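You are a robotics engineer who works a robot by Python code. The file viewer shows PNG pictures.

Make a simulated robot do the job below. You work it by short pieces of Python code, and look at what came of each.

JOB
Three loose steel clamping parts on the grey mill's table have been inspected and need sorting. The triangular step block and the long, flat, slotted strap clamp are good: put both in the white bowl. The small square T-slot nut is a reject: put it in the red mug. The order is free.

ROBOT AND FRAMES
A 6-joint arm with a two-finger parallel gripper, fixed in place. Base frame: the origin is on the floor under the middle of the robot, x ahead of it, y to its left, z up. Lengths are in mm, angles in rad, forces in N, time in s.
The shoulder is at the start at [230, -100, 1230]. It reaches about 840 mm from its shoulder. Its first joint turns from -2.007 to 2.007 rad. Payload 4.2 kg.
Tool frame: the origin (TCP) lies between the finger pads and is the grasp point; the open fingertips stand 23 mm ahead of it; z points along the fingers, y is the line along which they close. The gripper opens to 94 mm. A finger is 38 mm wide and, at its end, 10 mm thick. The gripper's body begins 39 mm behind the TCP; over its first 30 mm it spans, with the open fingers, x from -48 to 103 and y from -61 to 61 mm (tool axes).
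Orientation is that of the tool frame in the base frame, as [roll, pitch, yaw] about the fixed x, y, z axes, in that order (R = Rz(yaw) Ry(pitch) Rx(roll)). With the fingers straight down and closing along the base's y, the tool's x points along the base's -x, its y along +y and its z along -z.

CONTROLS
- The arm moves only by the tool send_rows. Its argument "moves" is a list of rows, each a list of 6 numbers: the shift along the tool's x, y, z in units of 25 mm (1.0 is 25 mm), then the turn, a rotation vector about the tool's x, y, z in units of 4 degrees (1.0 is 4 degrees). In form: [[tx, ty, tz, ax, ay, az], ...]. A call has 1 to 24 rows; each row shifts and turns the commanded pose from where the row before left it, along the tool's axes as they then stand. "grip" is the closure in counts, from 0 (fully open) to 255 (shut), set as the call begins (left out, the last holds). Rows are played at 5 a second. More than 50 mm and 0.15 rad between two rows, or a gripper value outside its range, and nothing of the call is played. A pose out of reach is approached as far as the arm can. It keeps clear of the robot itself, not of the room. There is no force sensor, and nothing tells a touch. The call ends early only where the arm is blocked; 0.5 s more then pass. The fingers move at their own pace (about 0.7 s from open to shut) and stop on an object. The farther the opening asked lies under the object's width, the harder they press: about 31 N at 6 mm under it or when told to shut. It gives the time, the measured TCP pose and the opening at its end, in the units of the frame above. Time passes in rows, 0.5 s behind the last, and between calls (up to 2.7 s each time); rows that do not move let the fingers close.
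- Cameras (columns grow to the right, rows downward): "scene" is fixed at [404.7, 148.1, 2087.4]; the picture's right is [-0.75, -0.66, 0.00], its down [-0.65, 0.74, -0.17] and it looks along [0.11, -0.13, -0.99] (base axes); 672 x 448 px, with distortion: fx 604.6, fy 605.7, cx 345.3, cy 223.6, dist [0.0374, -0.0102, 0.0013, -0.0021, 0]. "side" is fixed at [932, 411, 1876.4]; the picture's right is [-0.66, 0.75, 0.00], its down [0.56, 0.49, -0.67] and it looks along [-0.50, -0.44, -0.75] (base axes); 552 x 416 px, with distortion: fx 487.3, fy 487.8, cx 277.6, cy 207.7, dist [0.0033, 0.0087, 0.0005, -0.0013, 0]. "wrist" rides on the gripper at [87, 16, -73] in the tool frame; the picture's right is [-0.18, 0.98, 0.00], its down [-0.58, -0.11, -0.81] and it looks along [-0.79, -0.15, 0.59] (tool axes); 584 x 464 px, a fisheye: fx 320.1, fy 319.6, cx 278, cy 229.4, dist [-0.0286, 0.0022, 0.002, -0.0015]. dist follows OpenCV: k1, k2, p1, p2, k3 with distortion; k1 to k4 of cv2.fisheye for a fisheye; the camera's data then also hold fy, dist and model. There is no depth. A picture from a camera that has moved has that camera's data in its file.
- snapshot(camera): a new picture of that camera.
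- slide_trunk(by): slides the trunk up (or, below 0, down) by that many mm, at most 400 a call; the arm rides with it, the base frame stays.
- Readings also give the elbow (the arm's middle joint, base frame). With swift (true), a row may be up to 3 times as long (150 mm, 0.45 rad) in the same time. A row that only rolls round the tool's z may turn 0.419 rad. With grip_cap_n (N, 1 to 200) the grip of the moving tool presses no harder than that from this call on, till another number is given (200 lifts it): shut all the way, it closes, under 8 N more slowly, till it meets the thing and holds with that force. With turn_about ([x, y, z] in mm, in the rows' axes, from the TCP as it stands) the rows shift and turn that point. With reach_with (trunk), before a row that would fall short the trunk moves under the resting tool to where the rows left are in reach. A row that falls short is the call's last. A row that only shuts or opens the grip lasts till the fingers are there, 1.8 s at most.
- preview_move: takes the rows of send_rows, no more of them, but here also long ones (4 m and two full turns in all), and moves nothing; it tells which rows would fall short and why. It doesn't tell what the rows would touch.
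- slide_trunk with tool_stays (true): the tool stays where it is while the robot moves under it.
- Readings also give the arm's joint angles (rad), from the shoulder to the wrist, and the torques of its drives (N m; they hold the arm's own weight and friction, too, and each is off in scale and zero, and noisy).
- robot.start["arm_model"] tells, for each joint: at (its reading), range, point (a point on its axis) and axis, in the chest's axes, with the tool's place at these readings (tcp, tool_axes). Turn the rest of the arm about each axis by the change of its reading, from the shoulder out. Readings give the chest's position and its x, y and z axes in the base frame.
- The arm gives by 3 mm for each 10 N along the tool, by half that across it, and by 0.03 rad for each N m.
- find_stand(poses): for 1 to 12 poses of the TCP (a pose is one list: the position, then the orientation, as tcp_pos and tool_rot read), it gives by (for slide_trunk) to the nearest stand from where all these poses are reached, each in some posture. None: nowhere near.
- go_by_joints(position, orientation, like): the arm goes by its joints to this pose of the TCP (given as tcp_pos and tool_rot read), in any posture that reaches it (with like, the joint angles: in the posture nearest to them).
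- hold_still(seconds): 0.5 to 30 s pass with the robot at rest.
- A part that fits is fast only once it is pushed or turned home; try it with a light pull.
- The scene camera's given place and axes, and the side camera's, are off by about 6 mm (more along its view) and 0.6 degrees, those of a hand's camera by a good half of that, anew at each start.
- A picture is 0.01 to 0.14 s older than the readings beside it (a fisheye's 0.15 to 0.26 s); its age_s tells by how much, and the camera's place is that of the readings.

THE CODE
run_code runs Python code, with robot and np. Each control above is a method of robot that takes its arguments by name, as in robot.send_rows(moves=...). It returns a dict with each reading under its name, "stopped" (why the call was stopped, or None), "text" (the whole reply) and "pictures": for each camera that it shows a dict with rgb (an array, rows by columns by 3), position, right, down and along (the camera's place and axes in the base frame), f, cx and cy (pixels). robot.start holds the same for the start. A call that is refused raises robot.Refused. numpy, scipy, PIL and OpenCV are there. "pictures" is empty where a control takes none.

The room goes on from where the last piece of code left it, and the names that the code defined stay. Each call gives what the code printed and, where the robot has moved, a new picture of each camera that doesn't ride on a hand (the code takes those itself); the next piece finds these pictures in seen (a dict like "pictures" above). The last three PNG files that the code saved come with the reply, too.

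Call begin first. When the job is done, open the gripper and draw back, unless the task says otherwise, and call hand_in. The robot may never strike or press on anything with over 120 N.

Request:
begin()

```text
The code runs in /workdir/runs/start0.
t: 0.0
tcp_pos: [566.7, -208.6, 1395.6]
tool_rot: [3.142, 0.002, -3.139]
gripper_width: 93.9
joint angles: [0.307, 0.012, 0.0, 1.696, 0.007, 1.433, -0.314]
joint torques: [1.2, -8.67, -0.58, -7.94, 0.07, 0.03, -0.02]
elbow: [269.2, -110.5, 1577.6]
trunk travel left (down, up): [-825.0, 165.0]
chest position: [229.8, 0.8, 1230.0]
chest axes: [[1.0, 0.0004, 0.0], [-0.0004, 1.0, 0.0001], [0.0, -0.0001, 1.0]]
at 0 s; pictures: scene, side
```

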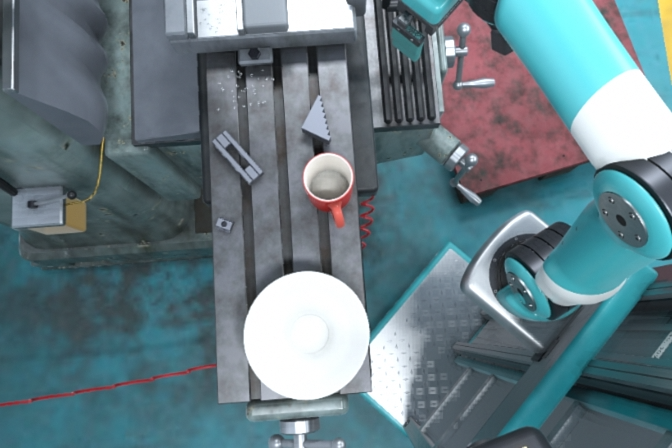

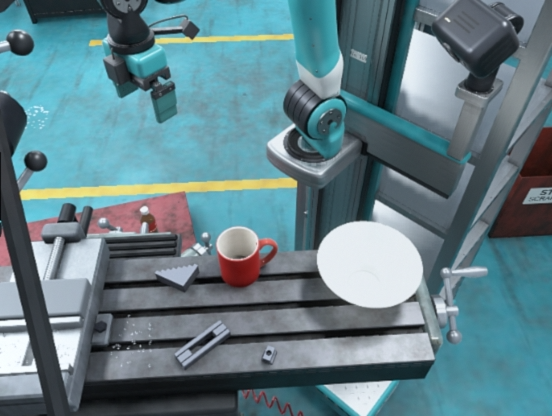

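```python
print(robot.start.keys())
for k,v in robot.start.items():
    if k not in('pictures',): print(k,v)
for k,v in robot.start['pictures'].items():
    print(k,{a:b for a,b in v.items() if a!='rgb'})
from PIL import Image
import cv2
r=robot.snapshot(camera='wrist')
print(r.keys()); p=r['pictures']['wrist']; print({a:b for a,b in p.items() if a!='rgb'})
Image.fromarray(p['rgb']).save('w.png')
P=robot.start['pictures']
Image.fromarray(P['scene']['rgb'][60:420,180:420]).resize((720,1080),Image.BICUBIC).save('a.png')
Image.fromarray(P['side']['rgb'][200:400,100:460]).resize((1440,800),Image.BICUBIC).save('b.png')
```

```text
dict_keys(['stopped', 'text', 't', 'tcp_pos', 'tool_rot', 'gripper_width', 'joint angles', 'joint torques', 'elbow', 'trunk travel left (down, up)', 'chest position', 'chest axes', 'pictures', 'arm_model'])
stopped None
text t: 0.0
tcp_pos: [566.7, -208.6, 1395.6]
tool_rot: [3.142, 0.002, -3.139]
gripper_width: 93.9
joint angles: [0.307, 0.012, 0.0, 1.696, 0.007, 1.433, -0.314]
joint torques: [1.2, -8.67, -0.58, -7.94, 0.07, 0.03, -0.02]
elbow: [269.2, -110.5, 1577.6]
trunk travel left (down, up): [-825.0, 165.0]
chest position: [229.8, 0.8, 1230.0]
chest axes: [[1.0, 0.0004, 0.0], [-0.0004, 1.0, 0.0001], [0.0, -0.0001, 1.0]]
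t 0.0
tcp_pos [566.7, -208.6, 1395.6]
tool_rot [3.142, 0.002, -3.139]
gripper_width 93.9
joint angles [0.307, 0.012, 0.0, 1.696, 0.007, 1.433, -0.314]
joint torques [1.2, -8.67, -0.58, -7.94, 0.07, 0.03, -0.02]
elbow [269.2, -110.5, 1577.6]
trunk travel left (down, up) [-825.0, 165.0]
chest position [229.8, 0.8, 1230.0]
chest axes [[1.0, 0.0004, 0.0], [-0.0004, 1.0, 0.0001], [0.0, -0.0001, 1.0]]
arm_model {'at': [0.30683, 0.01257, 0.0, 1.69698, 0.00716, 1.43222, -0.31451], 'range': [[-1.95477, 1.95477], [-0.31416, 2.70526], [0.0, 0.0], [0.03491, 2.56563], [-1.46608, 1.46608], [-2.00713, 2.00713], [-3.00197, 3.00197]], 'point': [[-0.1, -99.9, -99.9], [-0.1, -99.9, 0.1], [1.2, -100.3, 105.0], [38.9, -112.2, 349.4], [264.8, -183.8, 353.2], [336.4, -207.1, 342.7], [336.4, -207.1, 272.7]], 'axis': [[0.0, -0.0001, -1.0], [0.3021, 0.9533, -0.0001], [0.0, 0.0, 0.0], [0.3021, 0.9533, -0.0001], [-0.1318, 0.0417, -0.9904], [0.3088, 0.9511, -0.001], [-0.0004, -0.0009, -1.0]], 'slides': [False, False, False, False, False, False, False], 'tcp': [336.4, -207.2, 165.7], 'tool_axes': [[-1.0, -0.0006, 0.0004], [-0.0006, 1.0, -0.0009], [-0.0004, -0.0009, -1.0]]}
scene {'position': array([ 404.7,  148.1, 2087.4]), 'right': array([-0.7491, -0.6625,  0.    ]), 'down': array([-0.6527,  0.7379, -0.1718]), 'along': array([ 0.1139, -0.1287, -0.9851]), 'f': 604.6, 'cx': 345.3, 'cy': 223.6, 'fy': 605.7, 'dist': array([ 0.0374, -0.0102,  0.0013, -0.0021,  0.    ]), 'model': 'radial', 'age_s': 0.056}
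wrist {'position': array([ 479.4, -189.4, 1468.8]), 'right': array([ 1.833e-01,  9.831e-01, -9.000e-04]), 'down': array([ 0.5818, -0.1078,  0.8062]), 'along': array([ 0.7924, -0.1483, -0.5917]), 'f': 320.1, 'cx': 278.0, 'cy': 229.4, 'fy': 319.6, 'dist': array([-0.0286,  0.0022,  0.002 , -0.0015]), 'model': 'fisheye', 'age_s': 0.219}
side {'position': array([ 932. ,  411. , 1876.4]), 'right': array([-0.6625,  0.7491,  0.    ]), 'down': array([ 0.559 ,  0.4944, -0.6656]), 'along': array([-0.4986, -0.4409, -0.7463]), 'f': 487.3, 'cx': 277.6, 'cy': 207.7, 'fy': 487.8, 'dist': array([ 0.0033,  0.0087,  0.0005, -0.0013,  0.    ]), 'model': 'radial', 'age_s': 0.073}
dict_keys(['stopped', 'text', 'taken', 'pictures'])
{'position': array([ 479.4, -189.4, 1468.8]), 'right': array([ 1.833e-01,  9.831e-01, -9.000e-04]), 'down': array([ 0.5818, -0.1078,  0.8062]), 'along': array([ 0.7924, -0.1483, -0.5917]), 'f': 320.1, 'cx': 278.0, 'cy': 229.4, 'fy': 319.6, 'dist': array([-0.0286,  0.0022,  0.002 , -0.0015]), 'model': 'fisheye', 'age_s': 0.219}
at 0 s; pictures: w.png, a.png, b.png
```

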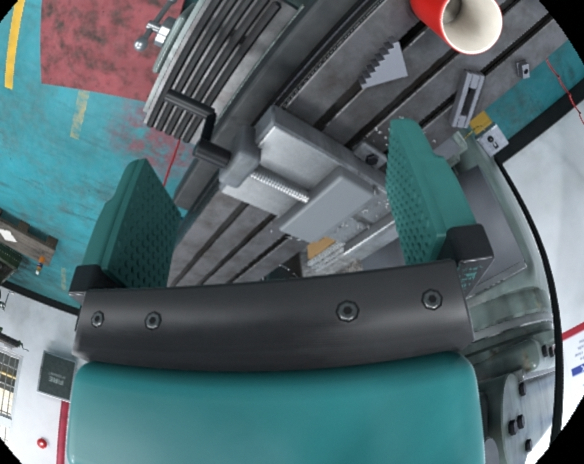

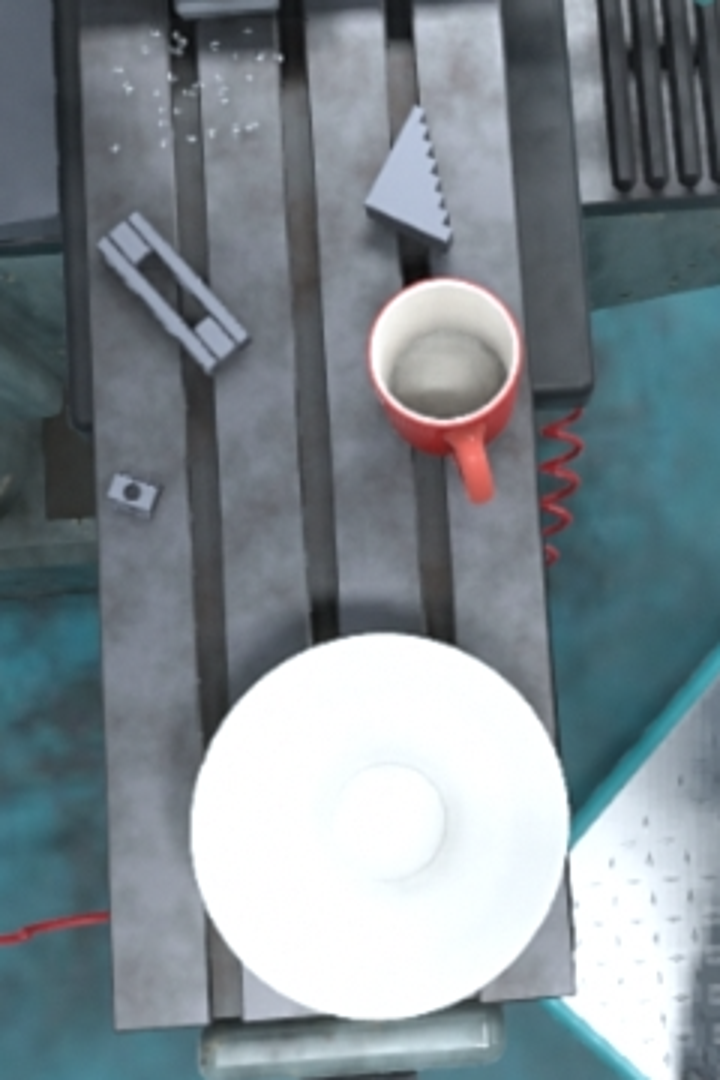

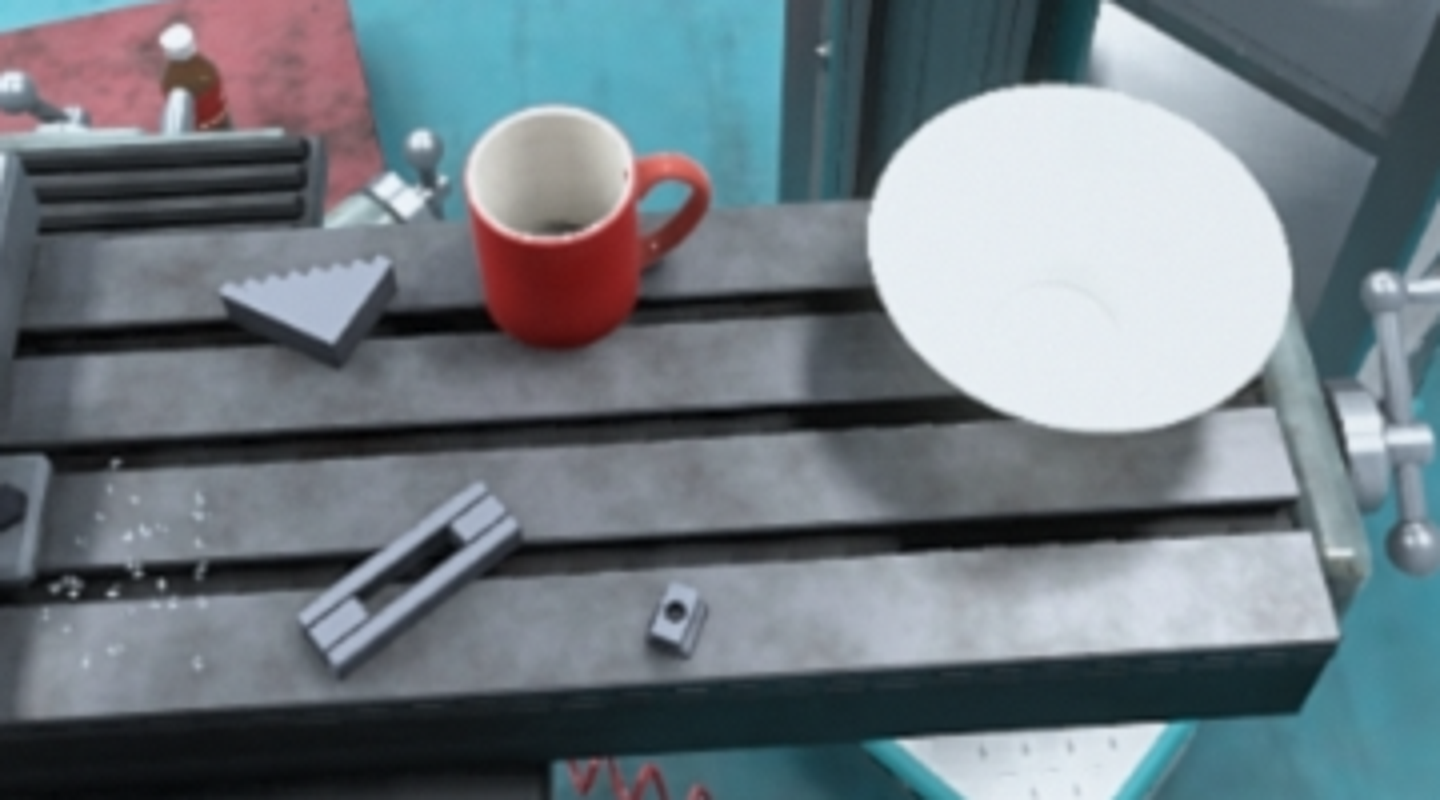

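```python
from scipy.spatial.transform import Rotation as Rot
from scipy.optimize import least_squares
np.set_printoptions(precision=1,suppress=True,linewidth=150)
def Kof(c): return np.array([[c['f'],0,c['cx']],[0,c['fy'],c['cy']],[0,0,1.]])
def Rc(c):
    M=np.array([c['right'],c['down'],c['along']],float).T
    u,s,vt=np.linalg.svd(M); return u@vt
def ray(c,uv):
    p=np.array(uv,float).reshape(1,1,2)
    if c['model']=='fisheye':
        x=(p[0,0,0]-c['cx'])/c['f']; y=(p[0,0,1]-c['cy'])/c['fy']; td=np.hypot(x,y); k=c['dist']; t=td
        for i in range(20):
            t=td/(1+k[0]*t**2+k[1]*t**4+k[2]*t**6+k[3]*t**8)
        d=np.array([np.sin(t)*x/td,np.sin(t)*y/td,np.cos(t)])
    else:
        q=cv2.undistortPoints(p,Kof(c),np.array(c['dist'],float))[0,0]; d=np.array([q[0],q[1],1])
    d=Rc(c)@d; return d/np.linalg.norm(d)
def proj(c,X):
    X=np.array(X,float).reshape(-1,3); q=(X-c['position'])@Rc(c)
    if c['model']=='fisheye':
        r=np.hypot(q[:,0],q[:,1]); t=np.arctan2(r,q[:,2]); k=c['dist']
        td=t*(1+k[0]*t**2+k[1]*t**4+k[2]*t**6+k[3]*t**8)
        return np.c_[c['f']*td*q[:,0]/r+c['cx'],c['fy']*td*q[:,1]/r+c['cy']]
    return cv2.projectPoints(q,np.zeros(3),np.zeros(3),Kof(c),np.array(c['dist'],float))[0][:,0]
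def tri(obs):
    A=np.zeros((3,3));b=np.zeros(3)
    for c,uv in obs:
        d=ray(c,uv);M=np.eye(3)-np.outer(d,d);A+=M;b+=M@c['position']
    X=np.linalg.solve(A,b)
    e=[np.linalg.norm(np.cross(X-c['position'],ray(c,uv))) for c,uv in obs]
    return X,np.array(e)
def onz(c,uv,z):
    d=ray(c,uv);return c['position']+d*(z-c['position'][2])/d[2]
S,D=P['scene'],P['side']
a=lambda u,v:(180+(u+.5)/3-.5,60+(v+.5)/3-.5)
b=lambda u,v:(100+(u+.5)/4-.5,200+(v+.5)/4-.5)
pts={'nut':((132,491),(676,609)),'tri_apex':((418,105),(221,291)),'tri_right':((366,204),(334,346)),'tri_3':((450,241),(388,258)),
'strap1':((97,243),(333,660)),'strap2':((135,211),(299,617)),'strap3':((248,337),(482,482)),'strap4':((211,369),(519,520)),
'mugrim':((445,349),(552,172)),'bowlrim':((380,826),(1080,258)),'bowlbot':((390,820),(1058,330)),'tabcorner':((115,1028),(1338,636)),'tab2':((208,1019),(1305,533)),'tab3':((243,1018),(1296,497))}
for k,(p,q) in pts.items():
    print(k,*tri([(S,a(*p)),(D,b(*q))]))
```

```text
nut [ 668.5  154.3 1099.8] [2.7 2.7]
tri_apex [ 696.2 -113.1 1107.8] [4.7 4.7]
tri_right [ 680.1  -51.  1105.3] [4.2 4.2]
tri_3 [ 630.5  -66.8 1107.3] [3.1 3.1]
strap1 [ 779.5   64.2 1102.7] [2.5 2.5]
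strap2 [ 776.6   37.2 1100.6] [3.6 3.6]
strap3 [ 680.5   48.1 1097. ] [3.3 3.3]
strap4 [ 683.1   75.  1099.2] [2.7 2.7]
mugrim [ 577.2   -5.2 1176.3] [4.5 4.5]
bowlrim [ 442.3  195.8 1153.5] [2.8 2.8]
bowlbot [ 442.7  193.3 1092.9] [3.2 3.2]
tabcorner [ 481.2  369.8 1078.3] [1.6 1.6]
tab2 [ 447.1  334.3 1076.6] [1.7 1.7]
tab3 [ 433.4  322.  1075.3] [1.9 1.9]
at 0 s; pictures: none, as the robot has not moved
```

```python
st=dict(robot.start)
def Rof(r): return Rot.from_euler('xyz',r['tool_rot']).as_matrix()
def down(yaw_deg,tilt=0):
    # tool x points along yaw; tilt>0 raises the +x side
    R=Rot.from_euler('xyz',[np.pi,0,np.radians(yaw_deg)]).as_matrix()
    return R@Rot.from_euler('y',np.radians(tilt)).as_matrix()
def eul(R): return Rot.from_matrix(R).as_euler('xyz').tolist()
def mkrows(p0,R0,p1,R1,step=25,astep=0.1,rv=None):
    p0=np.array(p0,float);p1=np.array(p1,float)
    if rv is None: rv=Rot.from_matrix(R0.T@R1).as_rotvec()
    n=max(1,int(np.ceil(max(np.linalg.norm(p1-p0)/step,np.linalg.norm(rv)/astep))))
    rows=[];R=R0.copy();dR=Rot.from_rotvec(rv/n).as_matrix()
    for i in range(n):
        rows.append(list(map(float,np.r_[R.T@(p1-p0)/n/25,np.degrees(rv/n)/4])));R=R@dR
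    return rows
def show(r):
    with np.printoptions(precision=3):
        print('t',r['t'],'p',r['tcp_pos'],'rot',np.round(np.degrees(r['tool_rot']),1),'w',r['gripper_width'],'q',r['joint angles'],'tq',r['joint torques'],'elbow',r['elbow'],'chest z',r['chest position'][2],'STOP' if r['stopped'] else '',r['stopped'] or '')
def send(rows,**k):
    global st
    for i in range(0,len(rows),24):
        r=robot.send_rows(moves=rows[i:i+24],**k); st=r
        if r['stopped']: print(r['text']); break
    show(st); return st
def move(p,R=None,step=25,astep=0.1,rv=None,**k):
    R0=Rof(st)
    if R is None: R=R0
    return send(mkrows(st['tcp_pos'],R0,p,R,step,astep,rv),**k)
def prev(p,R):
    r=robot.preview_move(moves=mkrows(st['tcp_pos'],Rof(st),p,R,50,0.15)); print(r['text'])
shots={}
def snap(name,cam='wrist',scale=2,save=True):
    c=robot.snapshot(camera=cam)['pictures'][cam]; shots[name]=c
    if save:
        im=Image.fromarray(c['rgb']); im.resize((im.width*scale,im.height*scale),Image.BICUBIC).save(name+'.png')
    return c
print(down(180,20)[:,0]*100)
for nm,p,R in [('tri',[668,-68,1105],down(-35)),('tri2',[668,-68,1105],down(145,30)),('strap',[730,56,1105],down(174)),('nut',[668,154,1105],down(180)),('bowl',[442,195,1130],down(180)),('mug',[577,-5,1180],down(180))]:
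    print(nm,robot.find_stand(poses=[list(p)+eul(R)])['text'])
Image.fromarray(S['rgb'][0:200,130:450]).resize((1280,800),Image.BICUBIC).save('a.png')
Image.fromarray(D['rgb'][0:416,0:240]).resize((720,1248),Image.BICUBIC).save('b.png')
```

```text
[-94.    0.   34.2]
tri by: 0.0
tri2 by: 0.0
strap by: 0.0
nut by: 0.0
bowl by: 0.0
mug by: 0.0
at 0 s; pictures: scene, side, a.png, b.png
```

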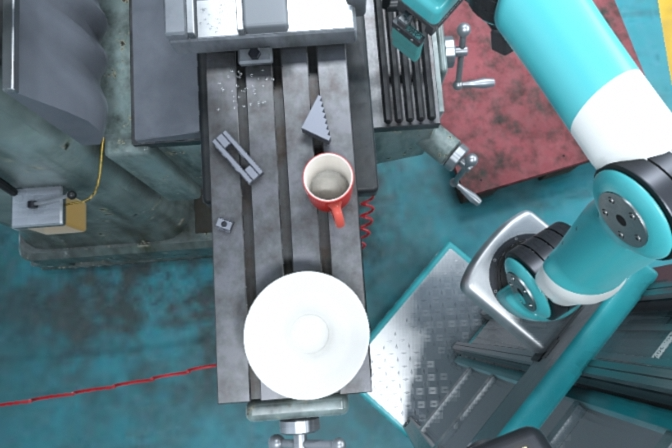

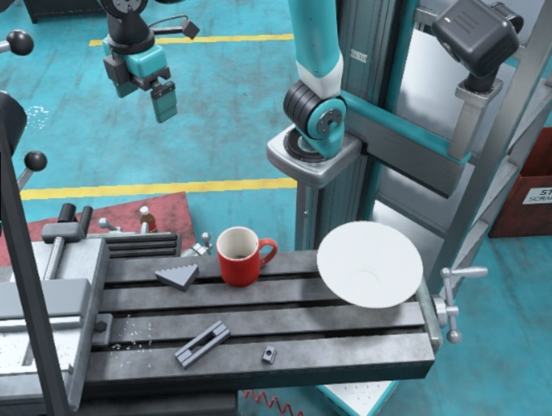

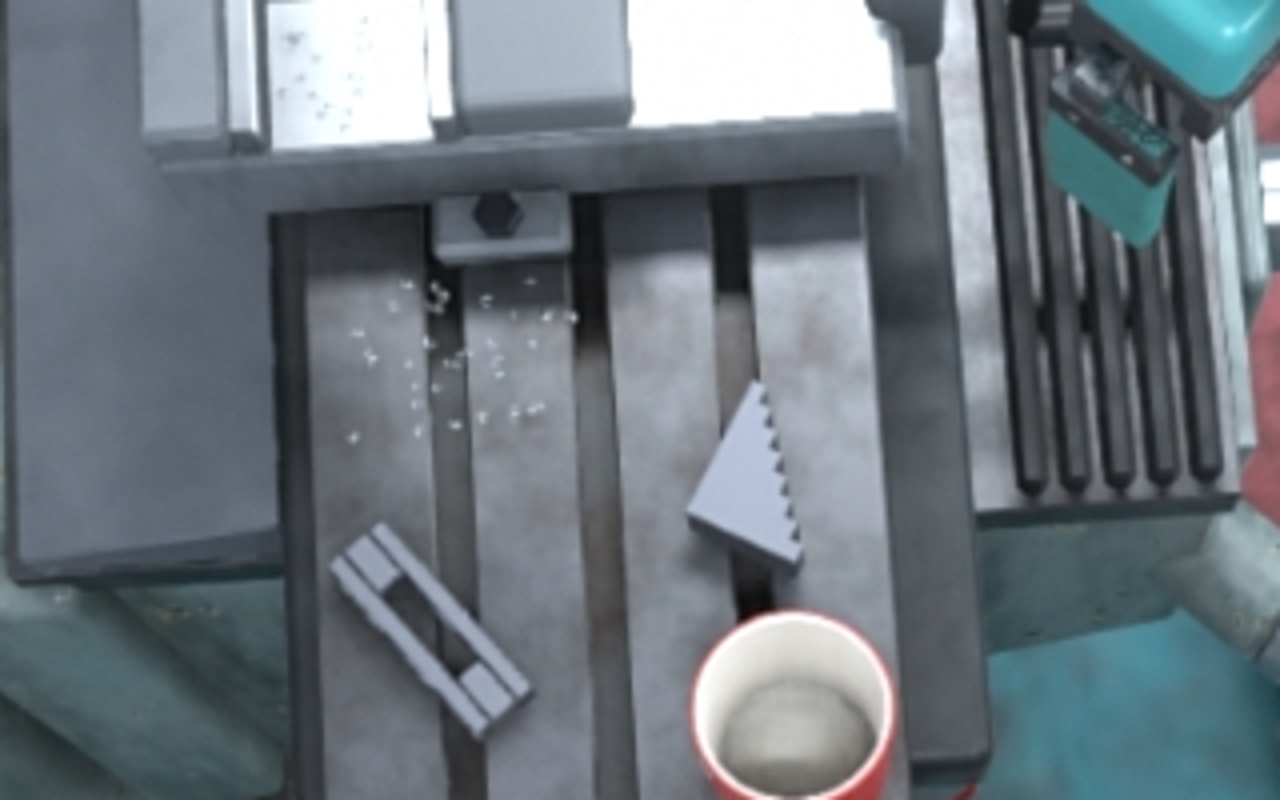

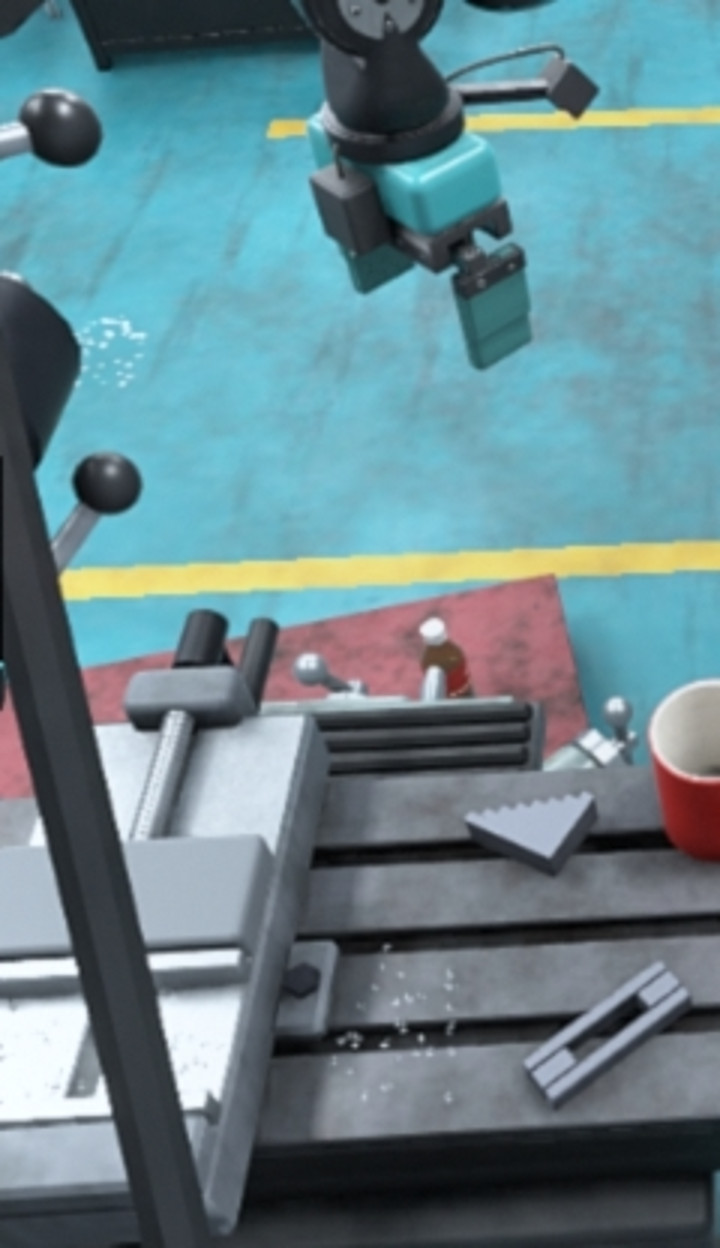

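```python
move([600,-60,1330],down(180))
robot.hold_still(seconds=0.5)
snap('w1')
move([620,100,1300],down(180))
robot.hold_still(seconds=0.5)
snap('w2')
```

```text
t 1.9 p [599.5, -58.6, 1330.5] rot [-179.9    0.1 -179.9] w 93.9 q [-0.115, 0.087, 0.0, 1.819, 0.007, 1.237, 0.108] tq [1.41, -10.16, -0.65, -7.55, 0.04, -0.06, 0.0] elbow [297.9, -94.0, 1574.6] chest z 1230.0  
t 4.3 p [620.2, 100.6, 1301.0] rot [-179.9    0.1 -180. ] w 93.9 q [-0.476, 0.295, 0.0, 1.637, 0.005, 1.211, 0.471] tq [1.66, -13.83, -0.69, -7.5, 0.01, -0.11, 0.02] elbow [350.6, -40.4, 1553.5] chest z 1230.1
at 5 s; pictures: scene, side, w1.png, w2.png
```

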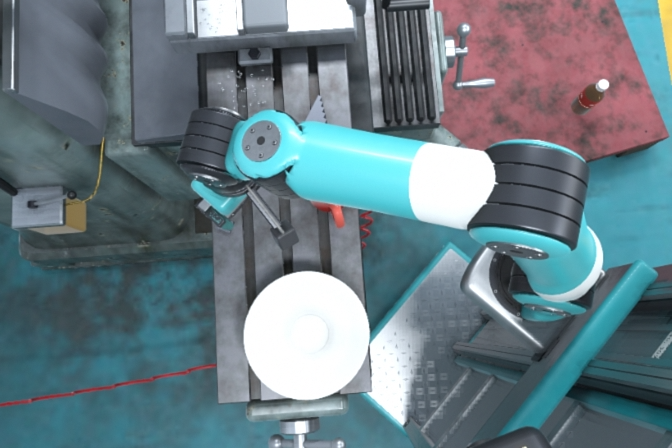

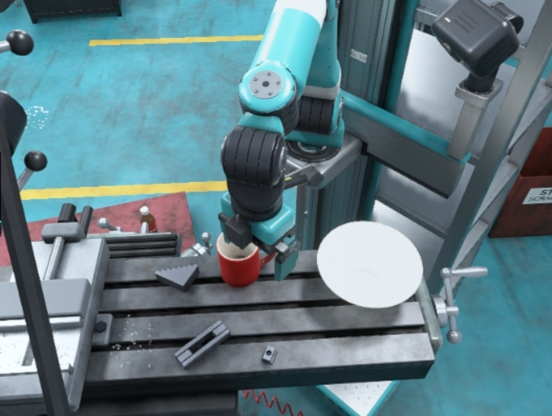

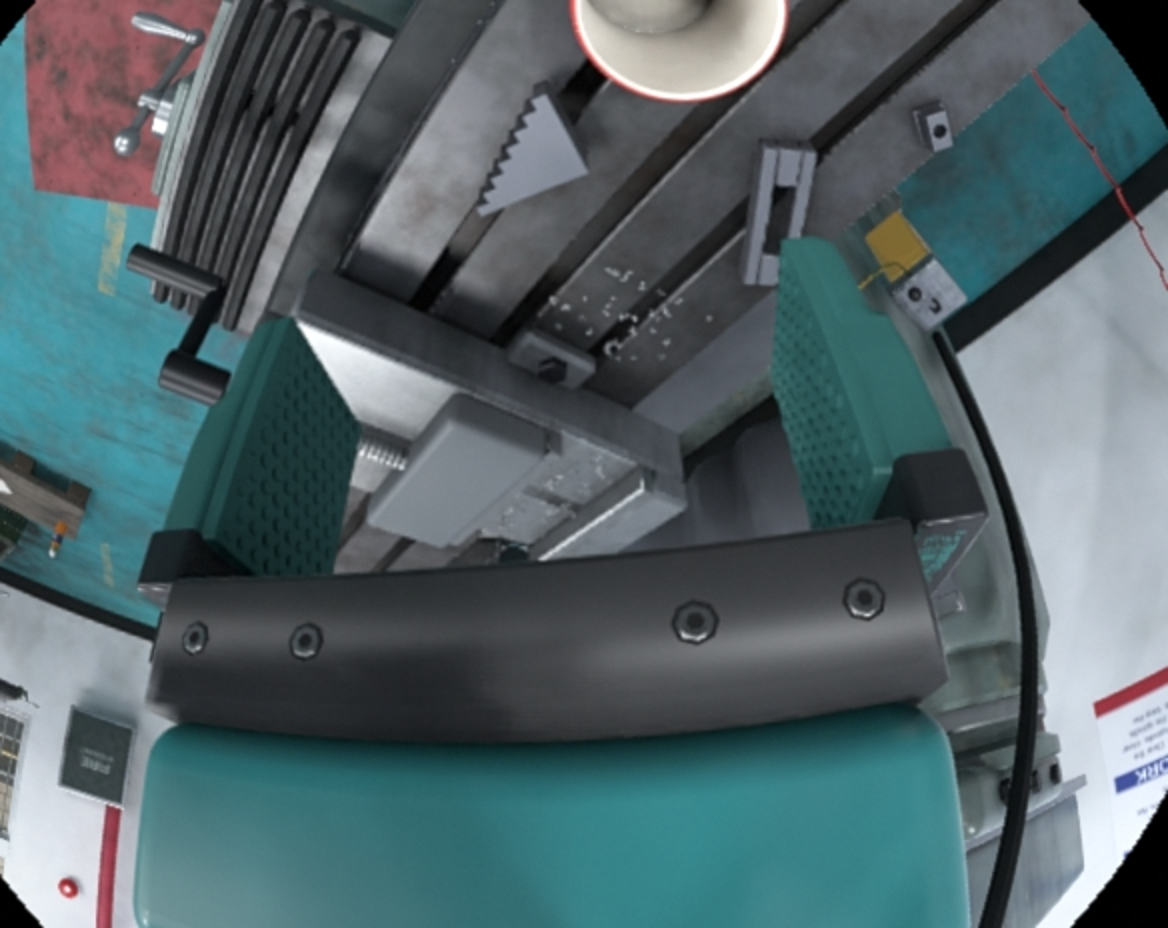

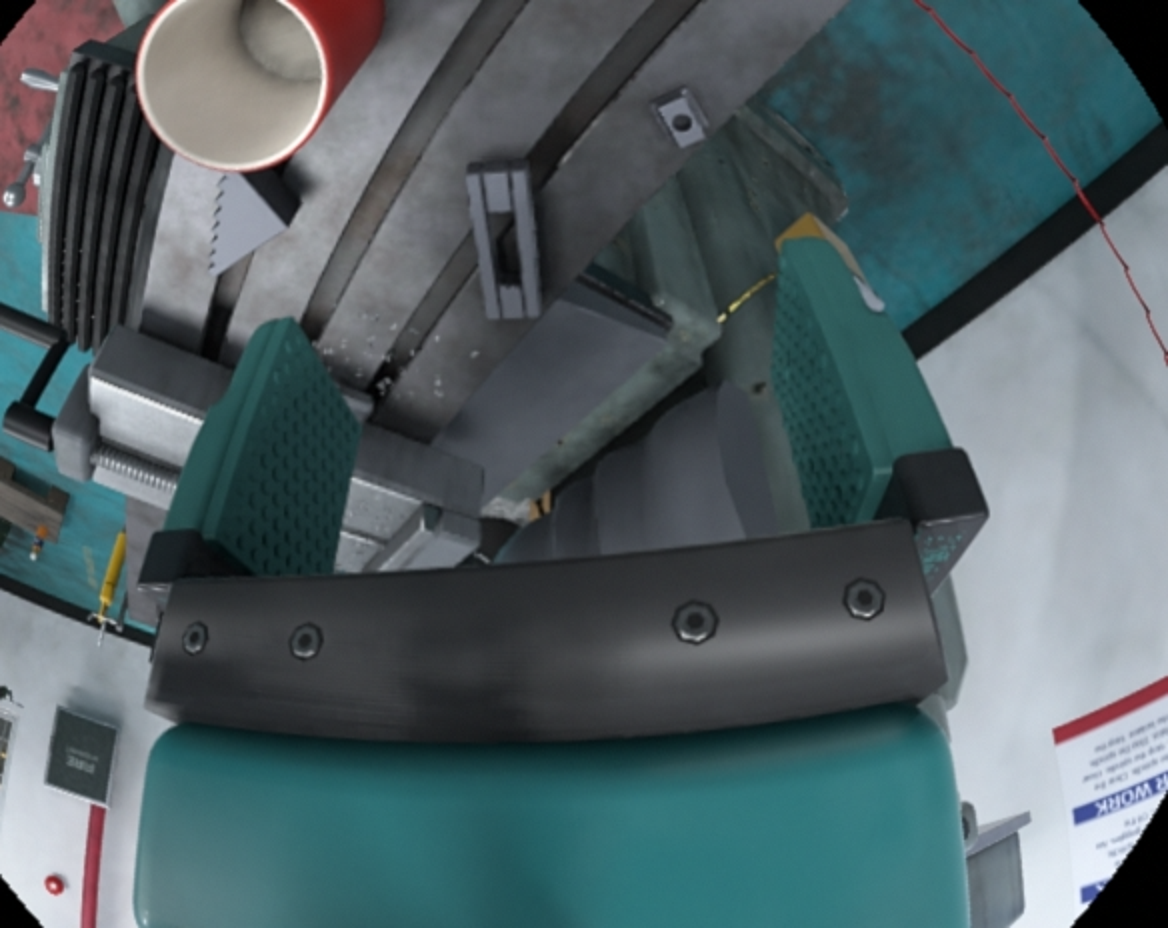

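```python
move([665,150,1190],down(180))
robot.hold_still(seconds=0.5)
snap('w3')
move([725,60,1190],down(180))
robot.hold_still(seconds=0.5)
snap('w4')
```

```text
t 6.3 p [665.3, 149.0, 1186.9] rot [-179.7   -0.2  179.6] w 93.9 q [-0.52, 0.579, 0.0, 1.567, 0.002, 0.998, 0.527] tq [1.14, -18.0, -0.71, -7.35, 0.08, -0.1, 0.05] elbow [425.7, 10.5, 1504.1] chest z 1230.0  
t 8.2 p [726.3, 60.6, 1189.9] rot [179.7  -0.3 179.9] w 93.9 q [-0.307, 0.627, 0.0, 1.471, -0.016, 1.045, 0.323] tq [0.92, -18.96, -0.45, -7.04, 0.15, -0.07, -0.07] elbow [456.9, -26.2, 1493.7] chest z 1230.0
at 9 s; pictures: scene, side, w3.png, w4.png
```

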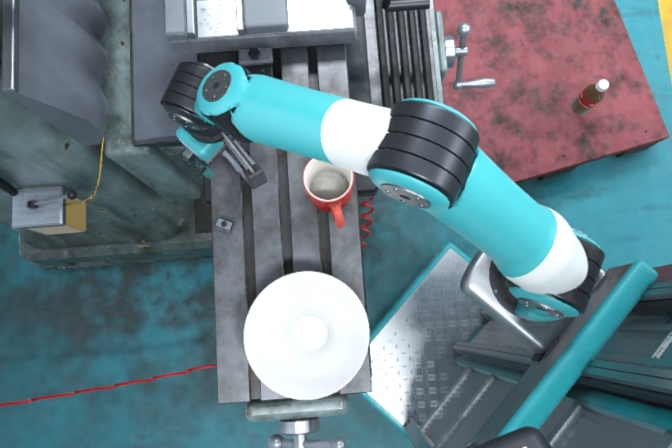

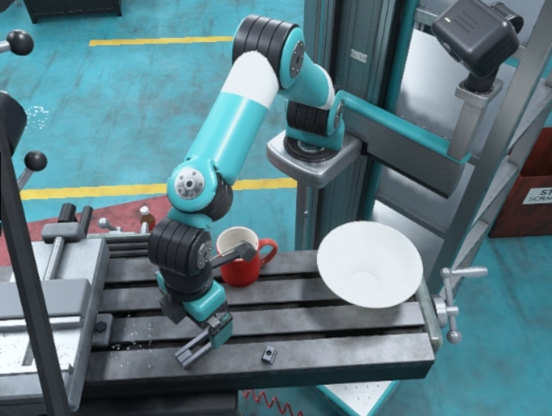

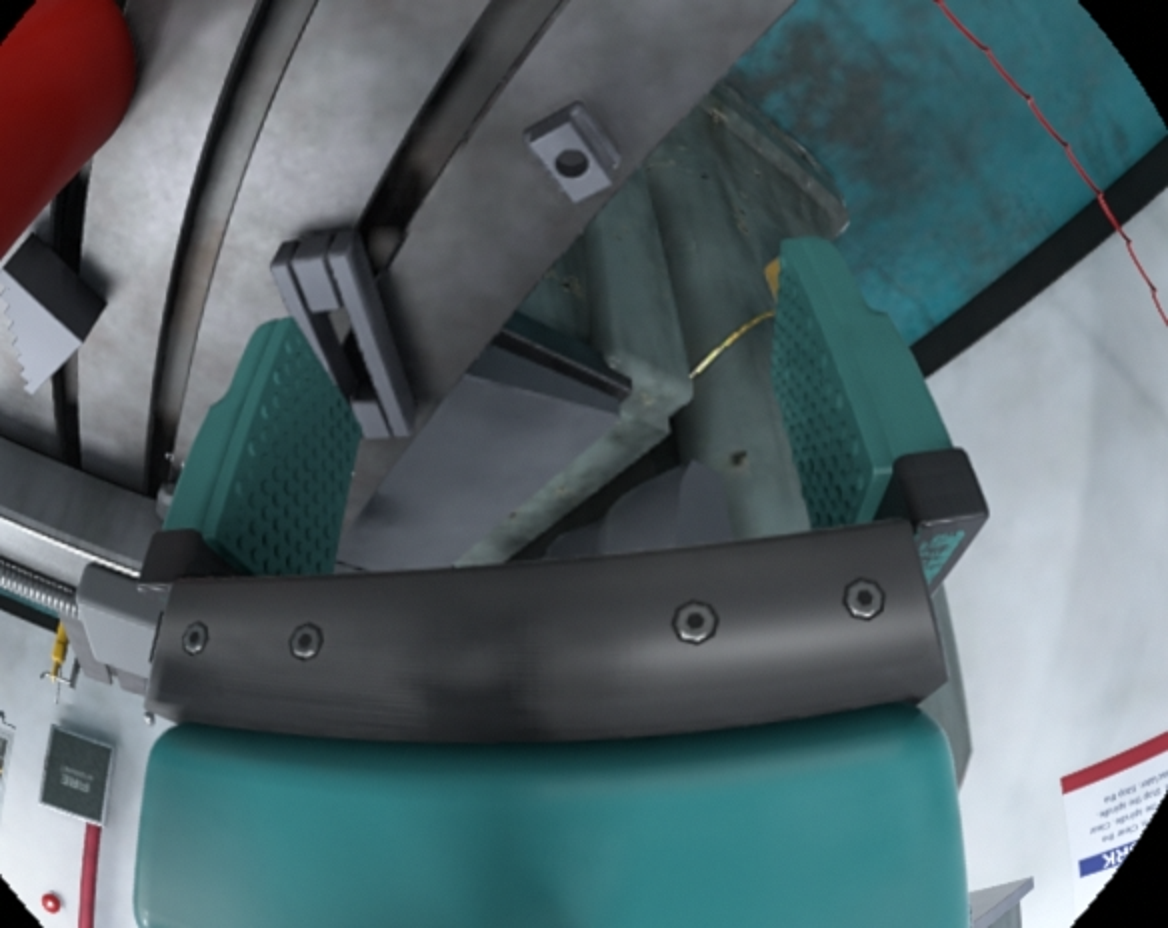

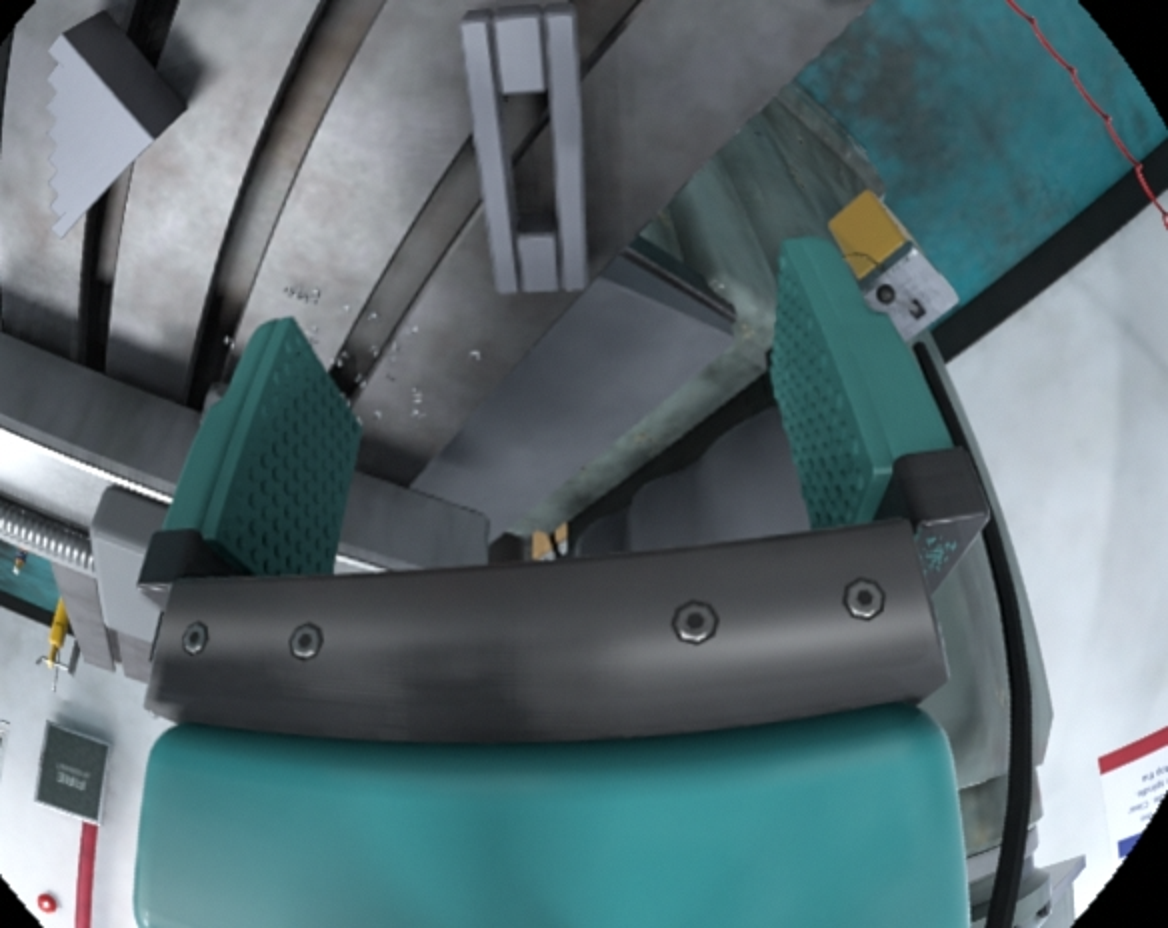

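```python
h=lambda u,v:((u+.5)/2-.5,(v+.5)/2-.5)
W=shots
O={'nut':[('w1',940,130),('w2',682,122),('w3',571,162)],
'tri_right':[('w1',588,172),('w2',288,226),('w3',83,342),('w4',155,139)],
'tri_right_bot':[('w2',301,203),('w3',106,303),('w4',187,107)],
'tri_apex':[('w1',482,215),('w2',216,277),('w3',32,394),('w4',61,238)],
'tri_3':[('w1',547,94),('w4',62,34)],
'tri_3_bot':[('w3',33,234),('w4',106,12)],
'slot_near_c':[('w2',501,211),('w3',324,311),('w4',524,92)],
'slot_far_c':[('w2',511,286),('w3',364,401),('w4',536,234)],
'far_end_c':[('w2',514,317),('w3',376,437),('w4',541,291)],
}
for k,v in O.items():
    print(k,*tri([(W[n],h(u,w)) for n,u,w in v]))
def crop(c,X,half=40,sc=8):
    uv=proj(c,X)[0]; x0=int(uv[0])-half;y0=int(uv[1])-half
    im=Image.fromarray(c['rgb']).crop((x0,y0,x0+2*half,y0+2*half)).resize((2*half*sc,2*half*sc),Image.BICUBIC)
    return im,(x0,y0)
im,o=crop(W['w3'],[668,154,1100],40,10);print(o);im.save('a.png')
```

```text
nut [ 663.9  153.3 1085. ] [0.8 0.9 1.5]
tri_right [ 675.3  -55.6 1094.4] [1.  1.5 1.6 1.5]
tri_right_bot [ 675.3  -56.1 1069.9] [1.4 1.1 1.3]
tri_apex [ 691.7 -117.3 1095.5] [1.6 0.5 1.4 1. ]
tri_3 [ 625.8  -68.3 1094. ] [0.7 0.7]
tri_3_bot [ 627.2  -65.2 1074.5] [0.8 0.8]
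slot_near_c [ 700.3   57.  1088.3] [1.9 0.6 1.6]
slot_far_c [ 751.5   50.2 1086.5] [1.6 0.6 1.1]
far_end_c [ 772.8   47.2 1089.1] [1.8 0.1 1.6]
(246, 55)
at 9 s; pictures: a.png
```

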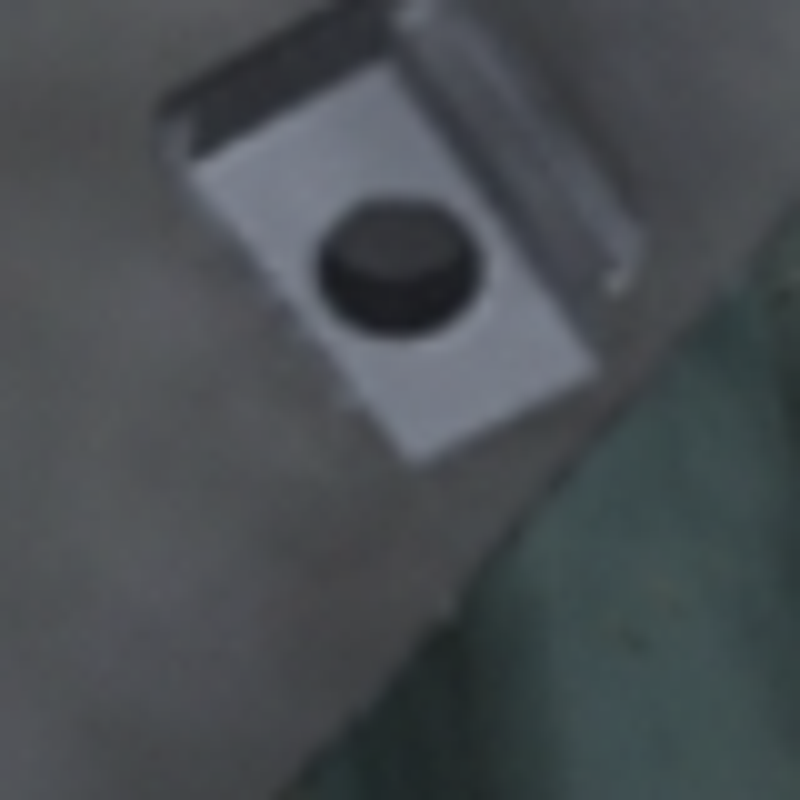

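```python
move([680,60,1290],down(180))
prev([640,30,1340],down(160,-55))
move([640,30,1340],down(160,-55))
robot.hold_still(seconds=0.5)
snap('h1')
move([600,-120,1340],down(180,-55))
robot.hold_still(seconds=0.5)
snap('h2')
```

```text
t 10.1 p [679.6, 59.0, 1290.1] rot [180.    0.2 180. ] w 93.9 q [-0.342, 0.405, 0.0, 1.508, 0.005, 1.222, 0.337] tq [1.15, -15.35, -0.67, -7.37, -0.03, -0.02, 0.02] elbow [390.5, -42.8, 1535.9] chest z 1230.0  
every row is in reach
t 12.8 p [639.8, 29.0, 1340.2] rot [179.8  55.2 160.1] w 93.9 q [-0.757, 0.089, 0.0, 2.096, 0.857, 0.257, 0.562] tq [0.86, -9.37, -0.8, -7.34, 1.1, -0.92, 0.05] elbow [274.8, -51.0, 1574.6] chest z 1230.0  
t 15.1 p [596.6, -118.4, 1339.9] rot [-180.    54.8 -180. ] w 93.9 q [0.12, -0.267, 0.0, 2.405, -0.096, 0.049, -0.065] tq [1.1, -3.57, -0.37, -8.07, 0.07, -1.16, 0.02] elbow [175.1, -93.2, 1575.2] chest z 1230.0
at 16 s; pictures: scene, side, h1.png, h2.png
```

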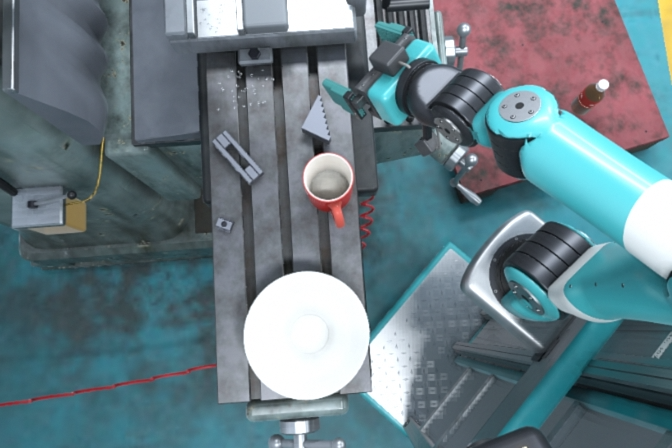

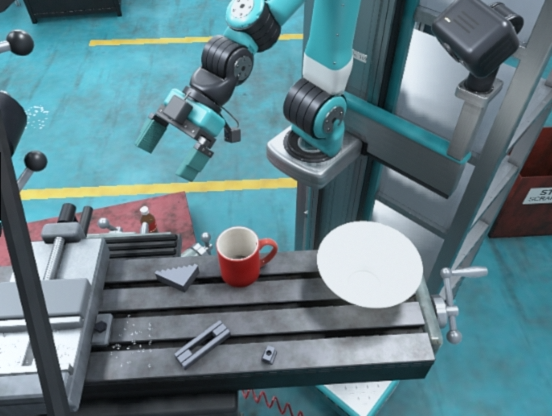

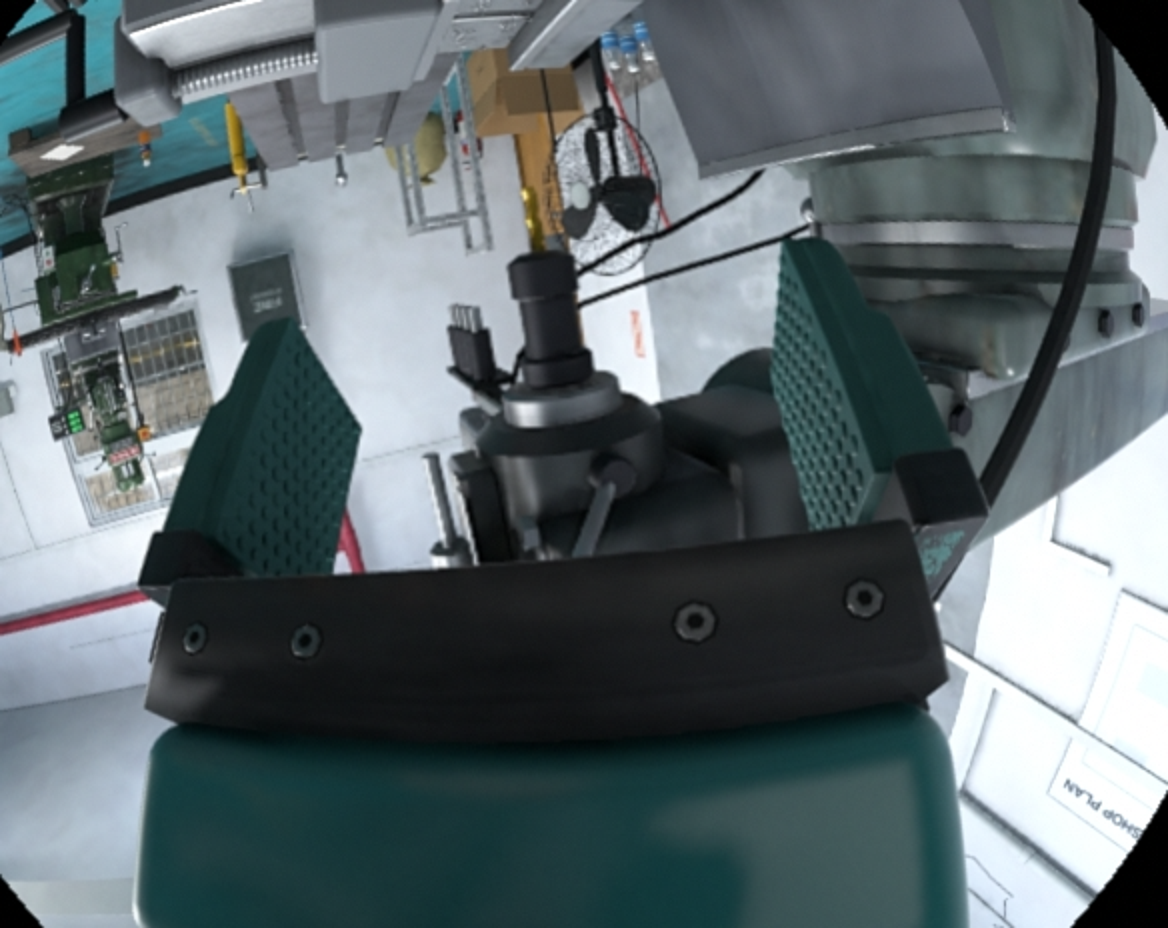

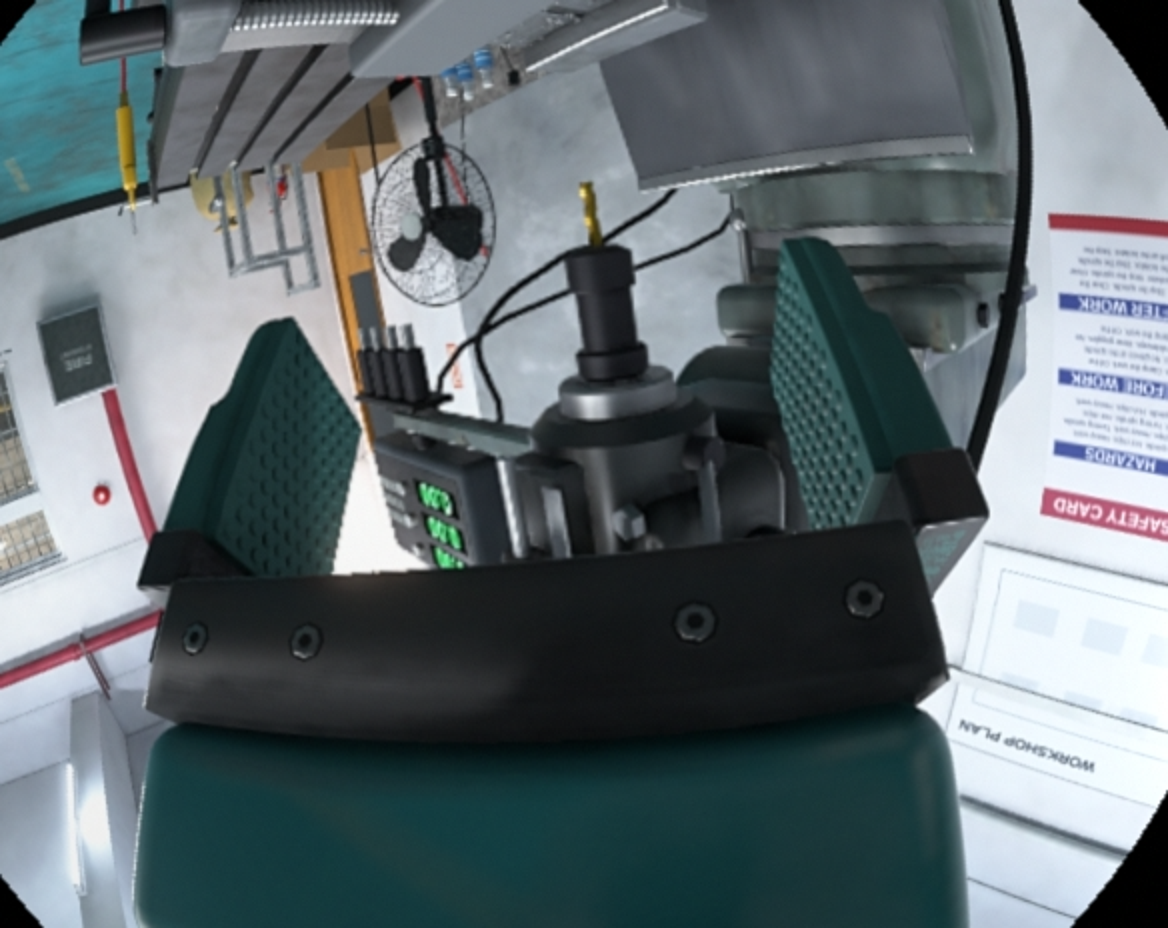

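```python
print('ball',*tri([(W['h1'],h(612,474)),(W['h2'],h(704,453)),(D,(35.5,160.5))]))
print('cutter',*tri([(W['h1'],h(528,190)),(W['h2'],h(586,184))]))
print('vise corner top',*tri([(W['w1'],h(298,316)),(W['w2'],h(90,372)),(S,(130+897/4,112/4))]))
print('vise corner bot',*tri([(W['w1'],h(318,268)),(W['w2'],h(118,325))]))
print('vise jaw',*tri([(W['w1'],h(452,402)),(W['w4'],h(93,525)),(S,(130+630/4,95/4))]))
move([600,0,1330],down(180,-20))
move([650,30,1270],down(250))
robot.hold_still(seconds=0.5)
snap('w5')
move([650,-20,1270],down(310))
robot.hold_still(seconds=0.5)
snap('w6')
```

```text
ball [ 823.2  -71.3 1445.3] [31.7 19.  44.3]
cutter [ 940.2 -124.7 1261.5] [0.6 0.6]
vise corner top [ 723.8 -246.8 1114.7] [3.5 6.5 8. ]
vise corner bot [ 711.8 -236.4 1078.1] [0.1 0.1]
vise jaw [ 802.9 -165.1 1142.9] [10.2  5.6  7.6]
t 17.4 p [600.5, -0.7, 1328.2] rot [-179.6   19.8 -179.9] w 93.9 q [-0.361, -0.024, 0.0, 1.991, 0.192, 0.841, 0.195] tq [1.41, -8.2, -0.63, -7.85, 0.15, -0.54, -0.05] elbow [258.6, -90.8, 1582.5] chest z 1230.0  
t 20.4 p [653.3, 28.9, 1273.3] rot [ 180.     0.2 -110. ] w 93.9 q [-0.297, 0.326, 0.0, 1.686, -0.003, 1.129, -0.925] tq [1.07, -14.42, -0.86, -7.37, 0.18, -0.11, 0.02] elbow [368.1, -58.0, 1549.4] chest z 1230.0  
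t 23.4 p [650.4, -18.4, 1268.3] rot [-179.9    0.1  -50. ] w 93.9 q [-0.19, 0.288, 0.0, 1.759, -0.005, 1.094, -2.073] tq [1.08, -12.92, -0.72, -7.82, -0.02, 0.05, -0.04] elbow [362.7, -72.9, 1554.4] chest z 1230.0
at 24 s; pictures: scene, side, w5.png, w6.png
```

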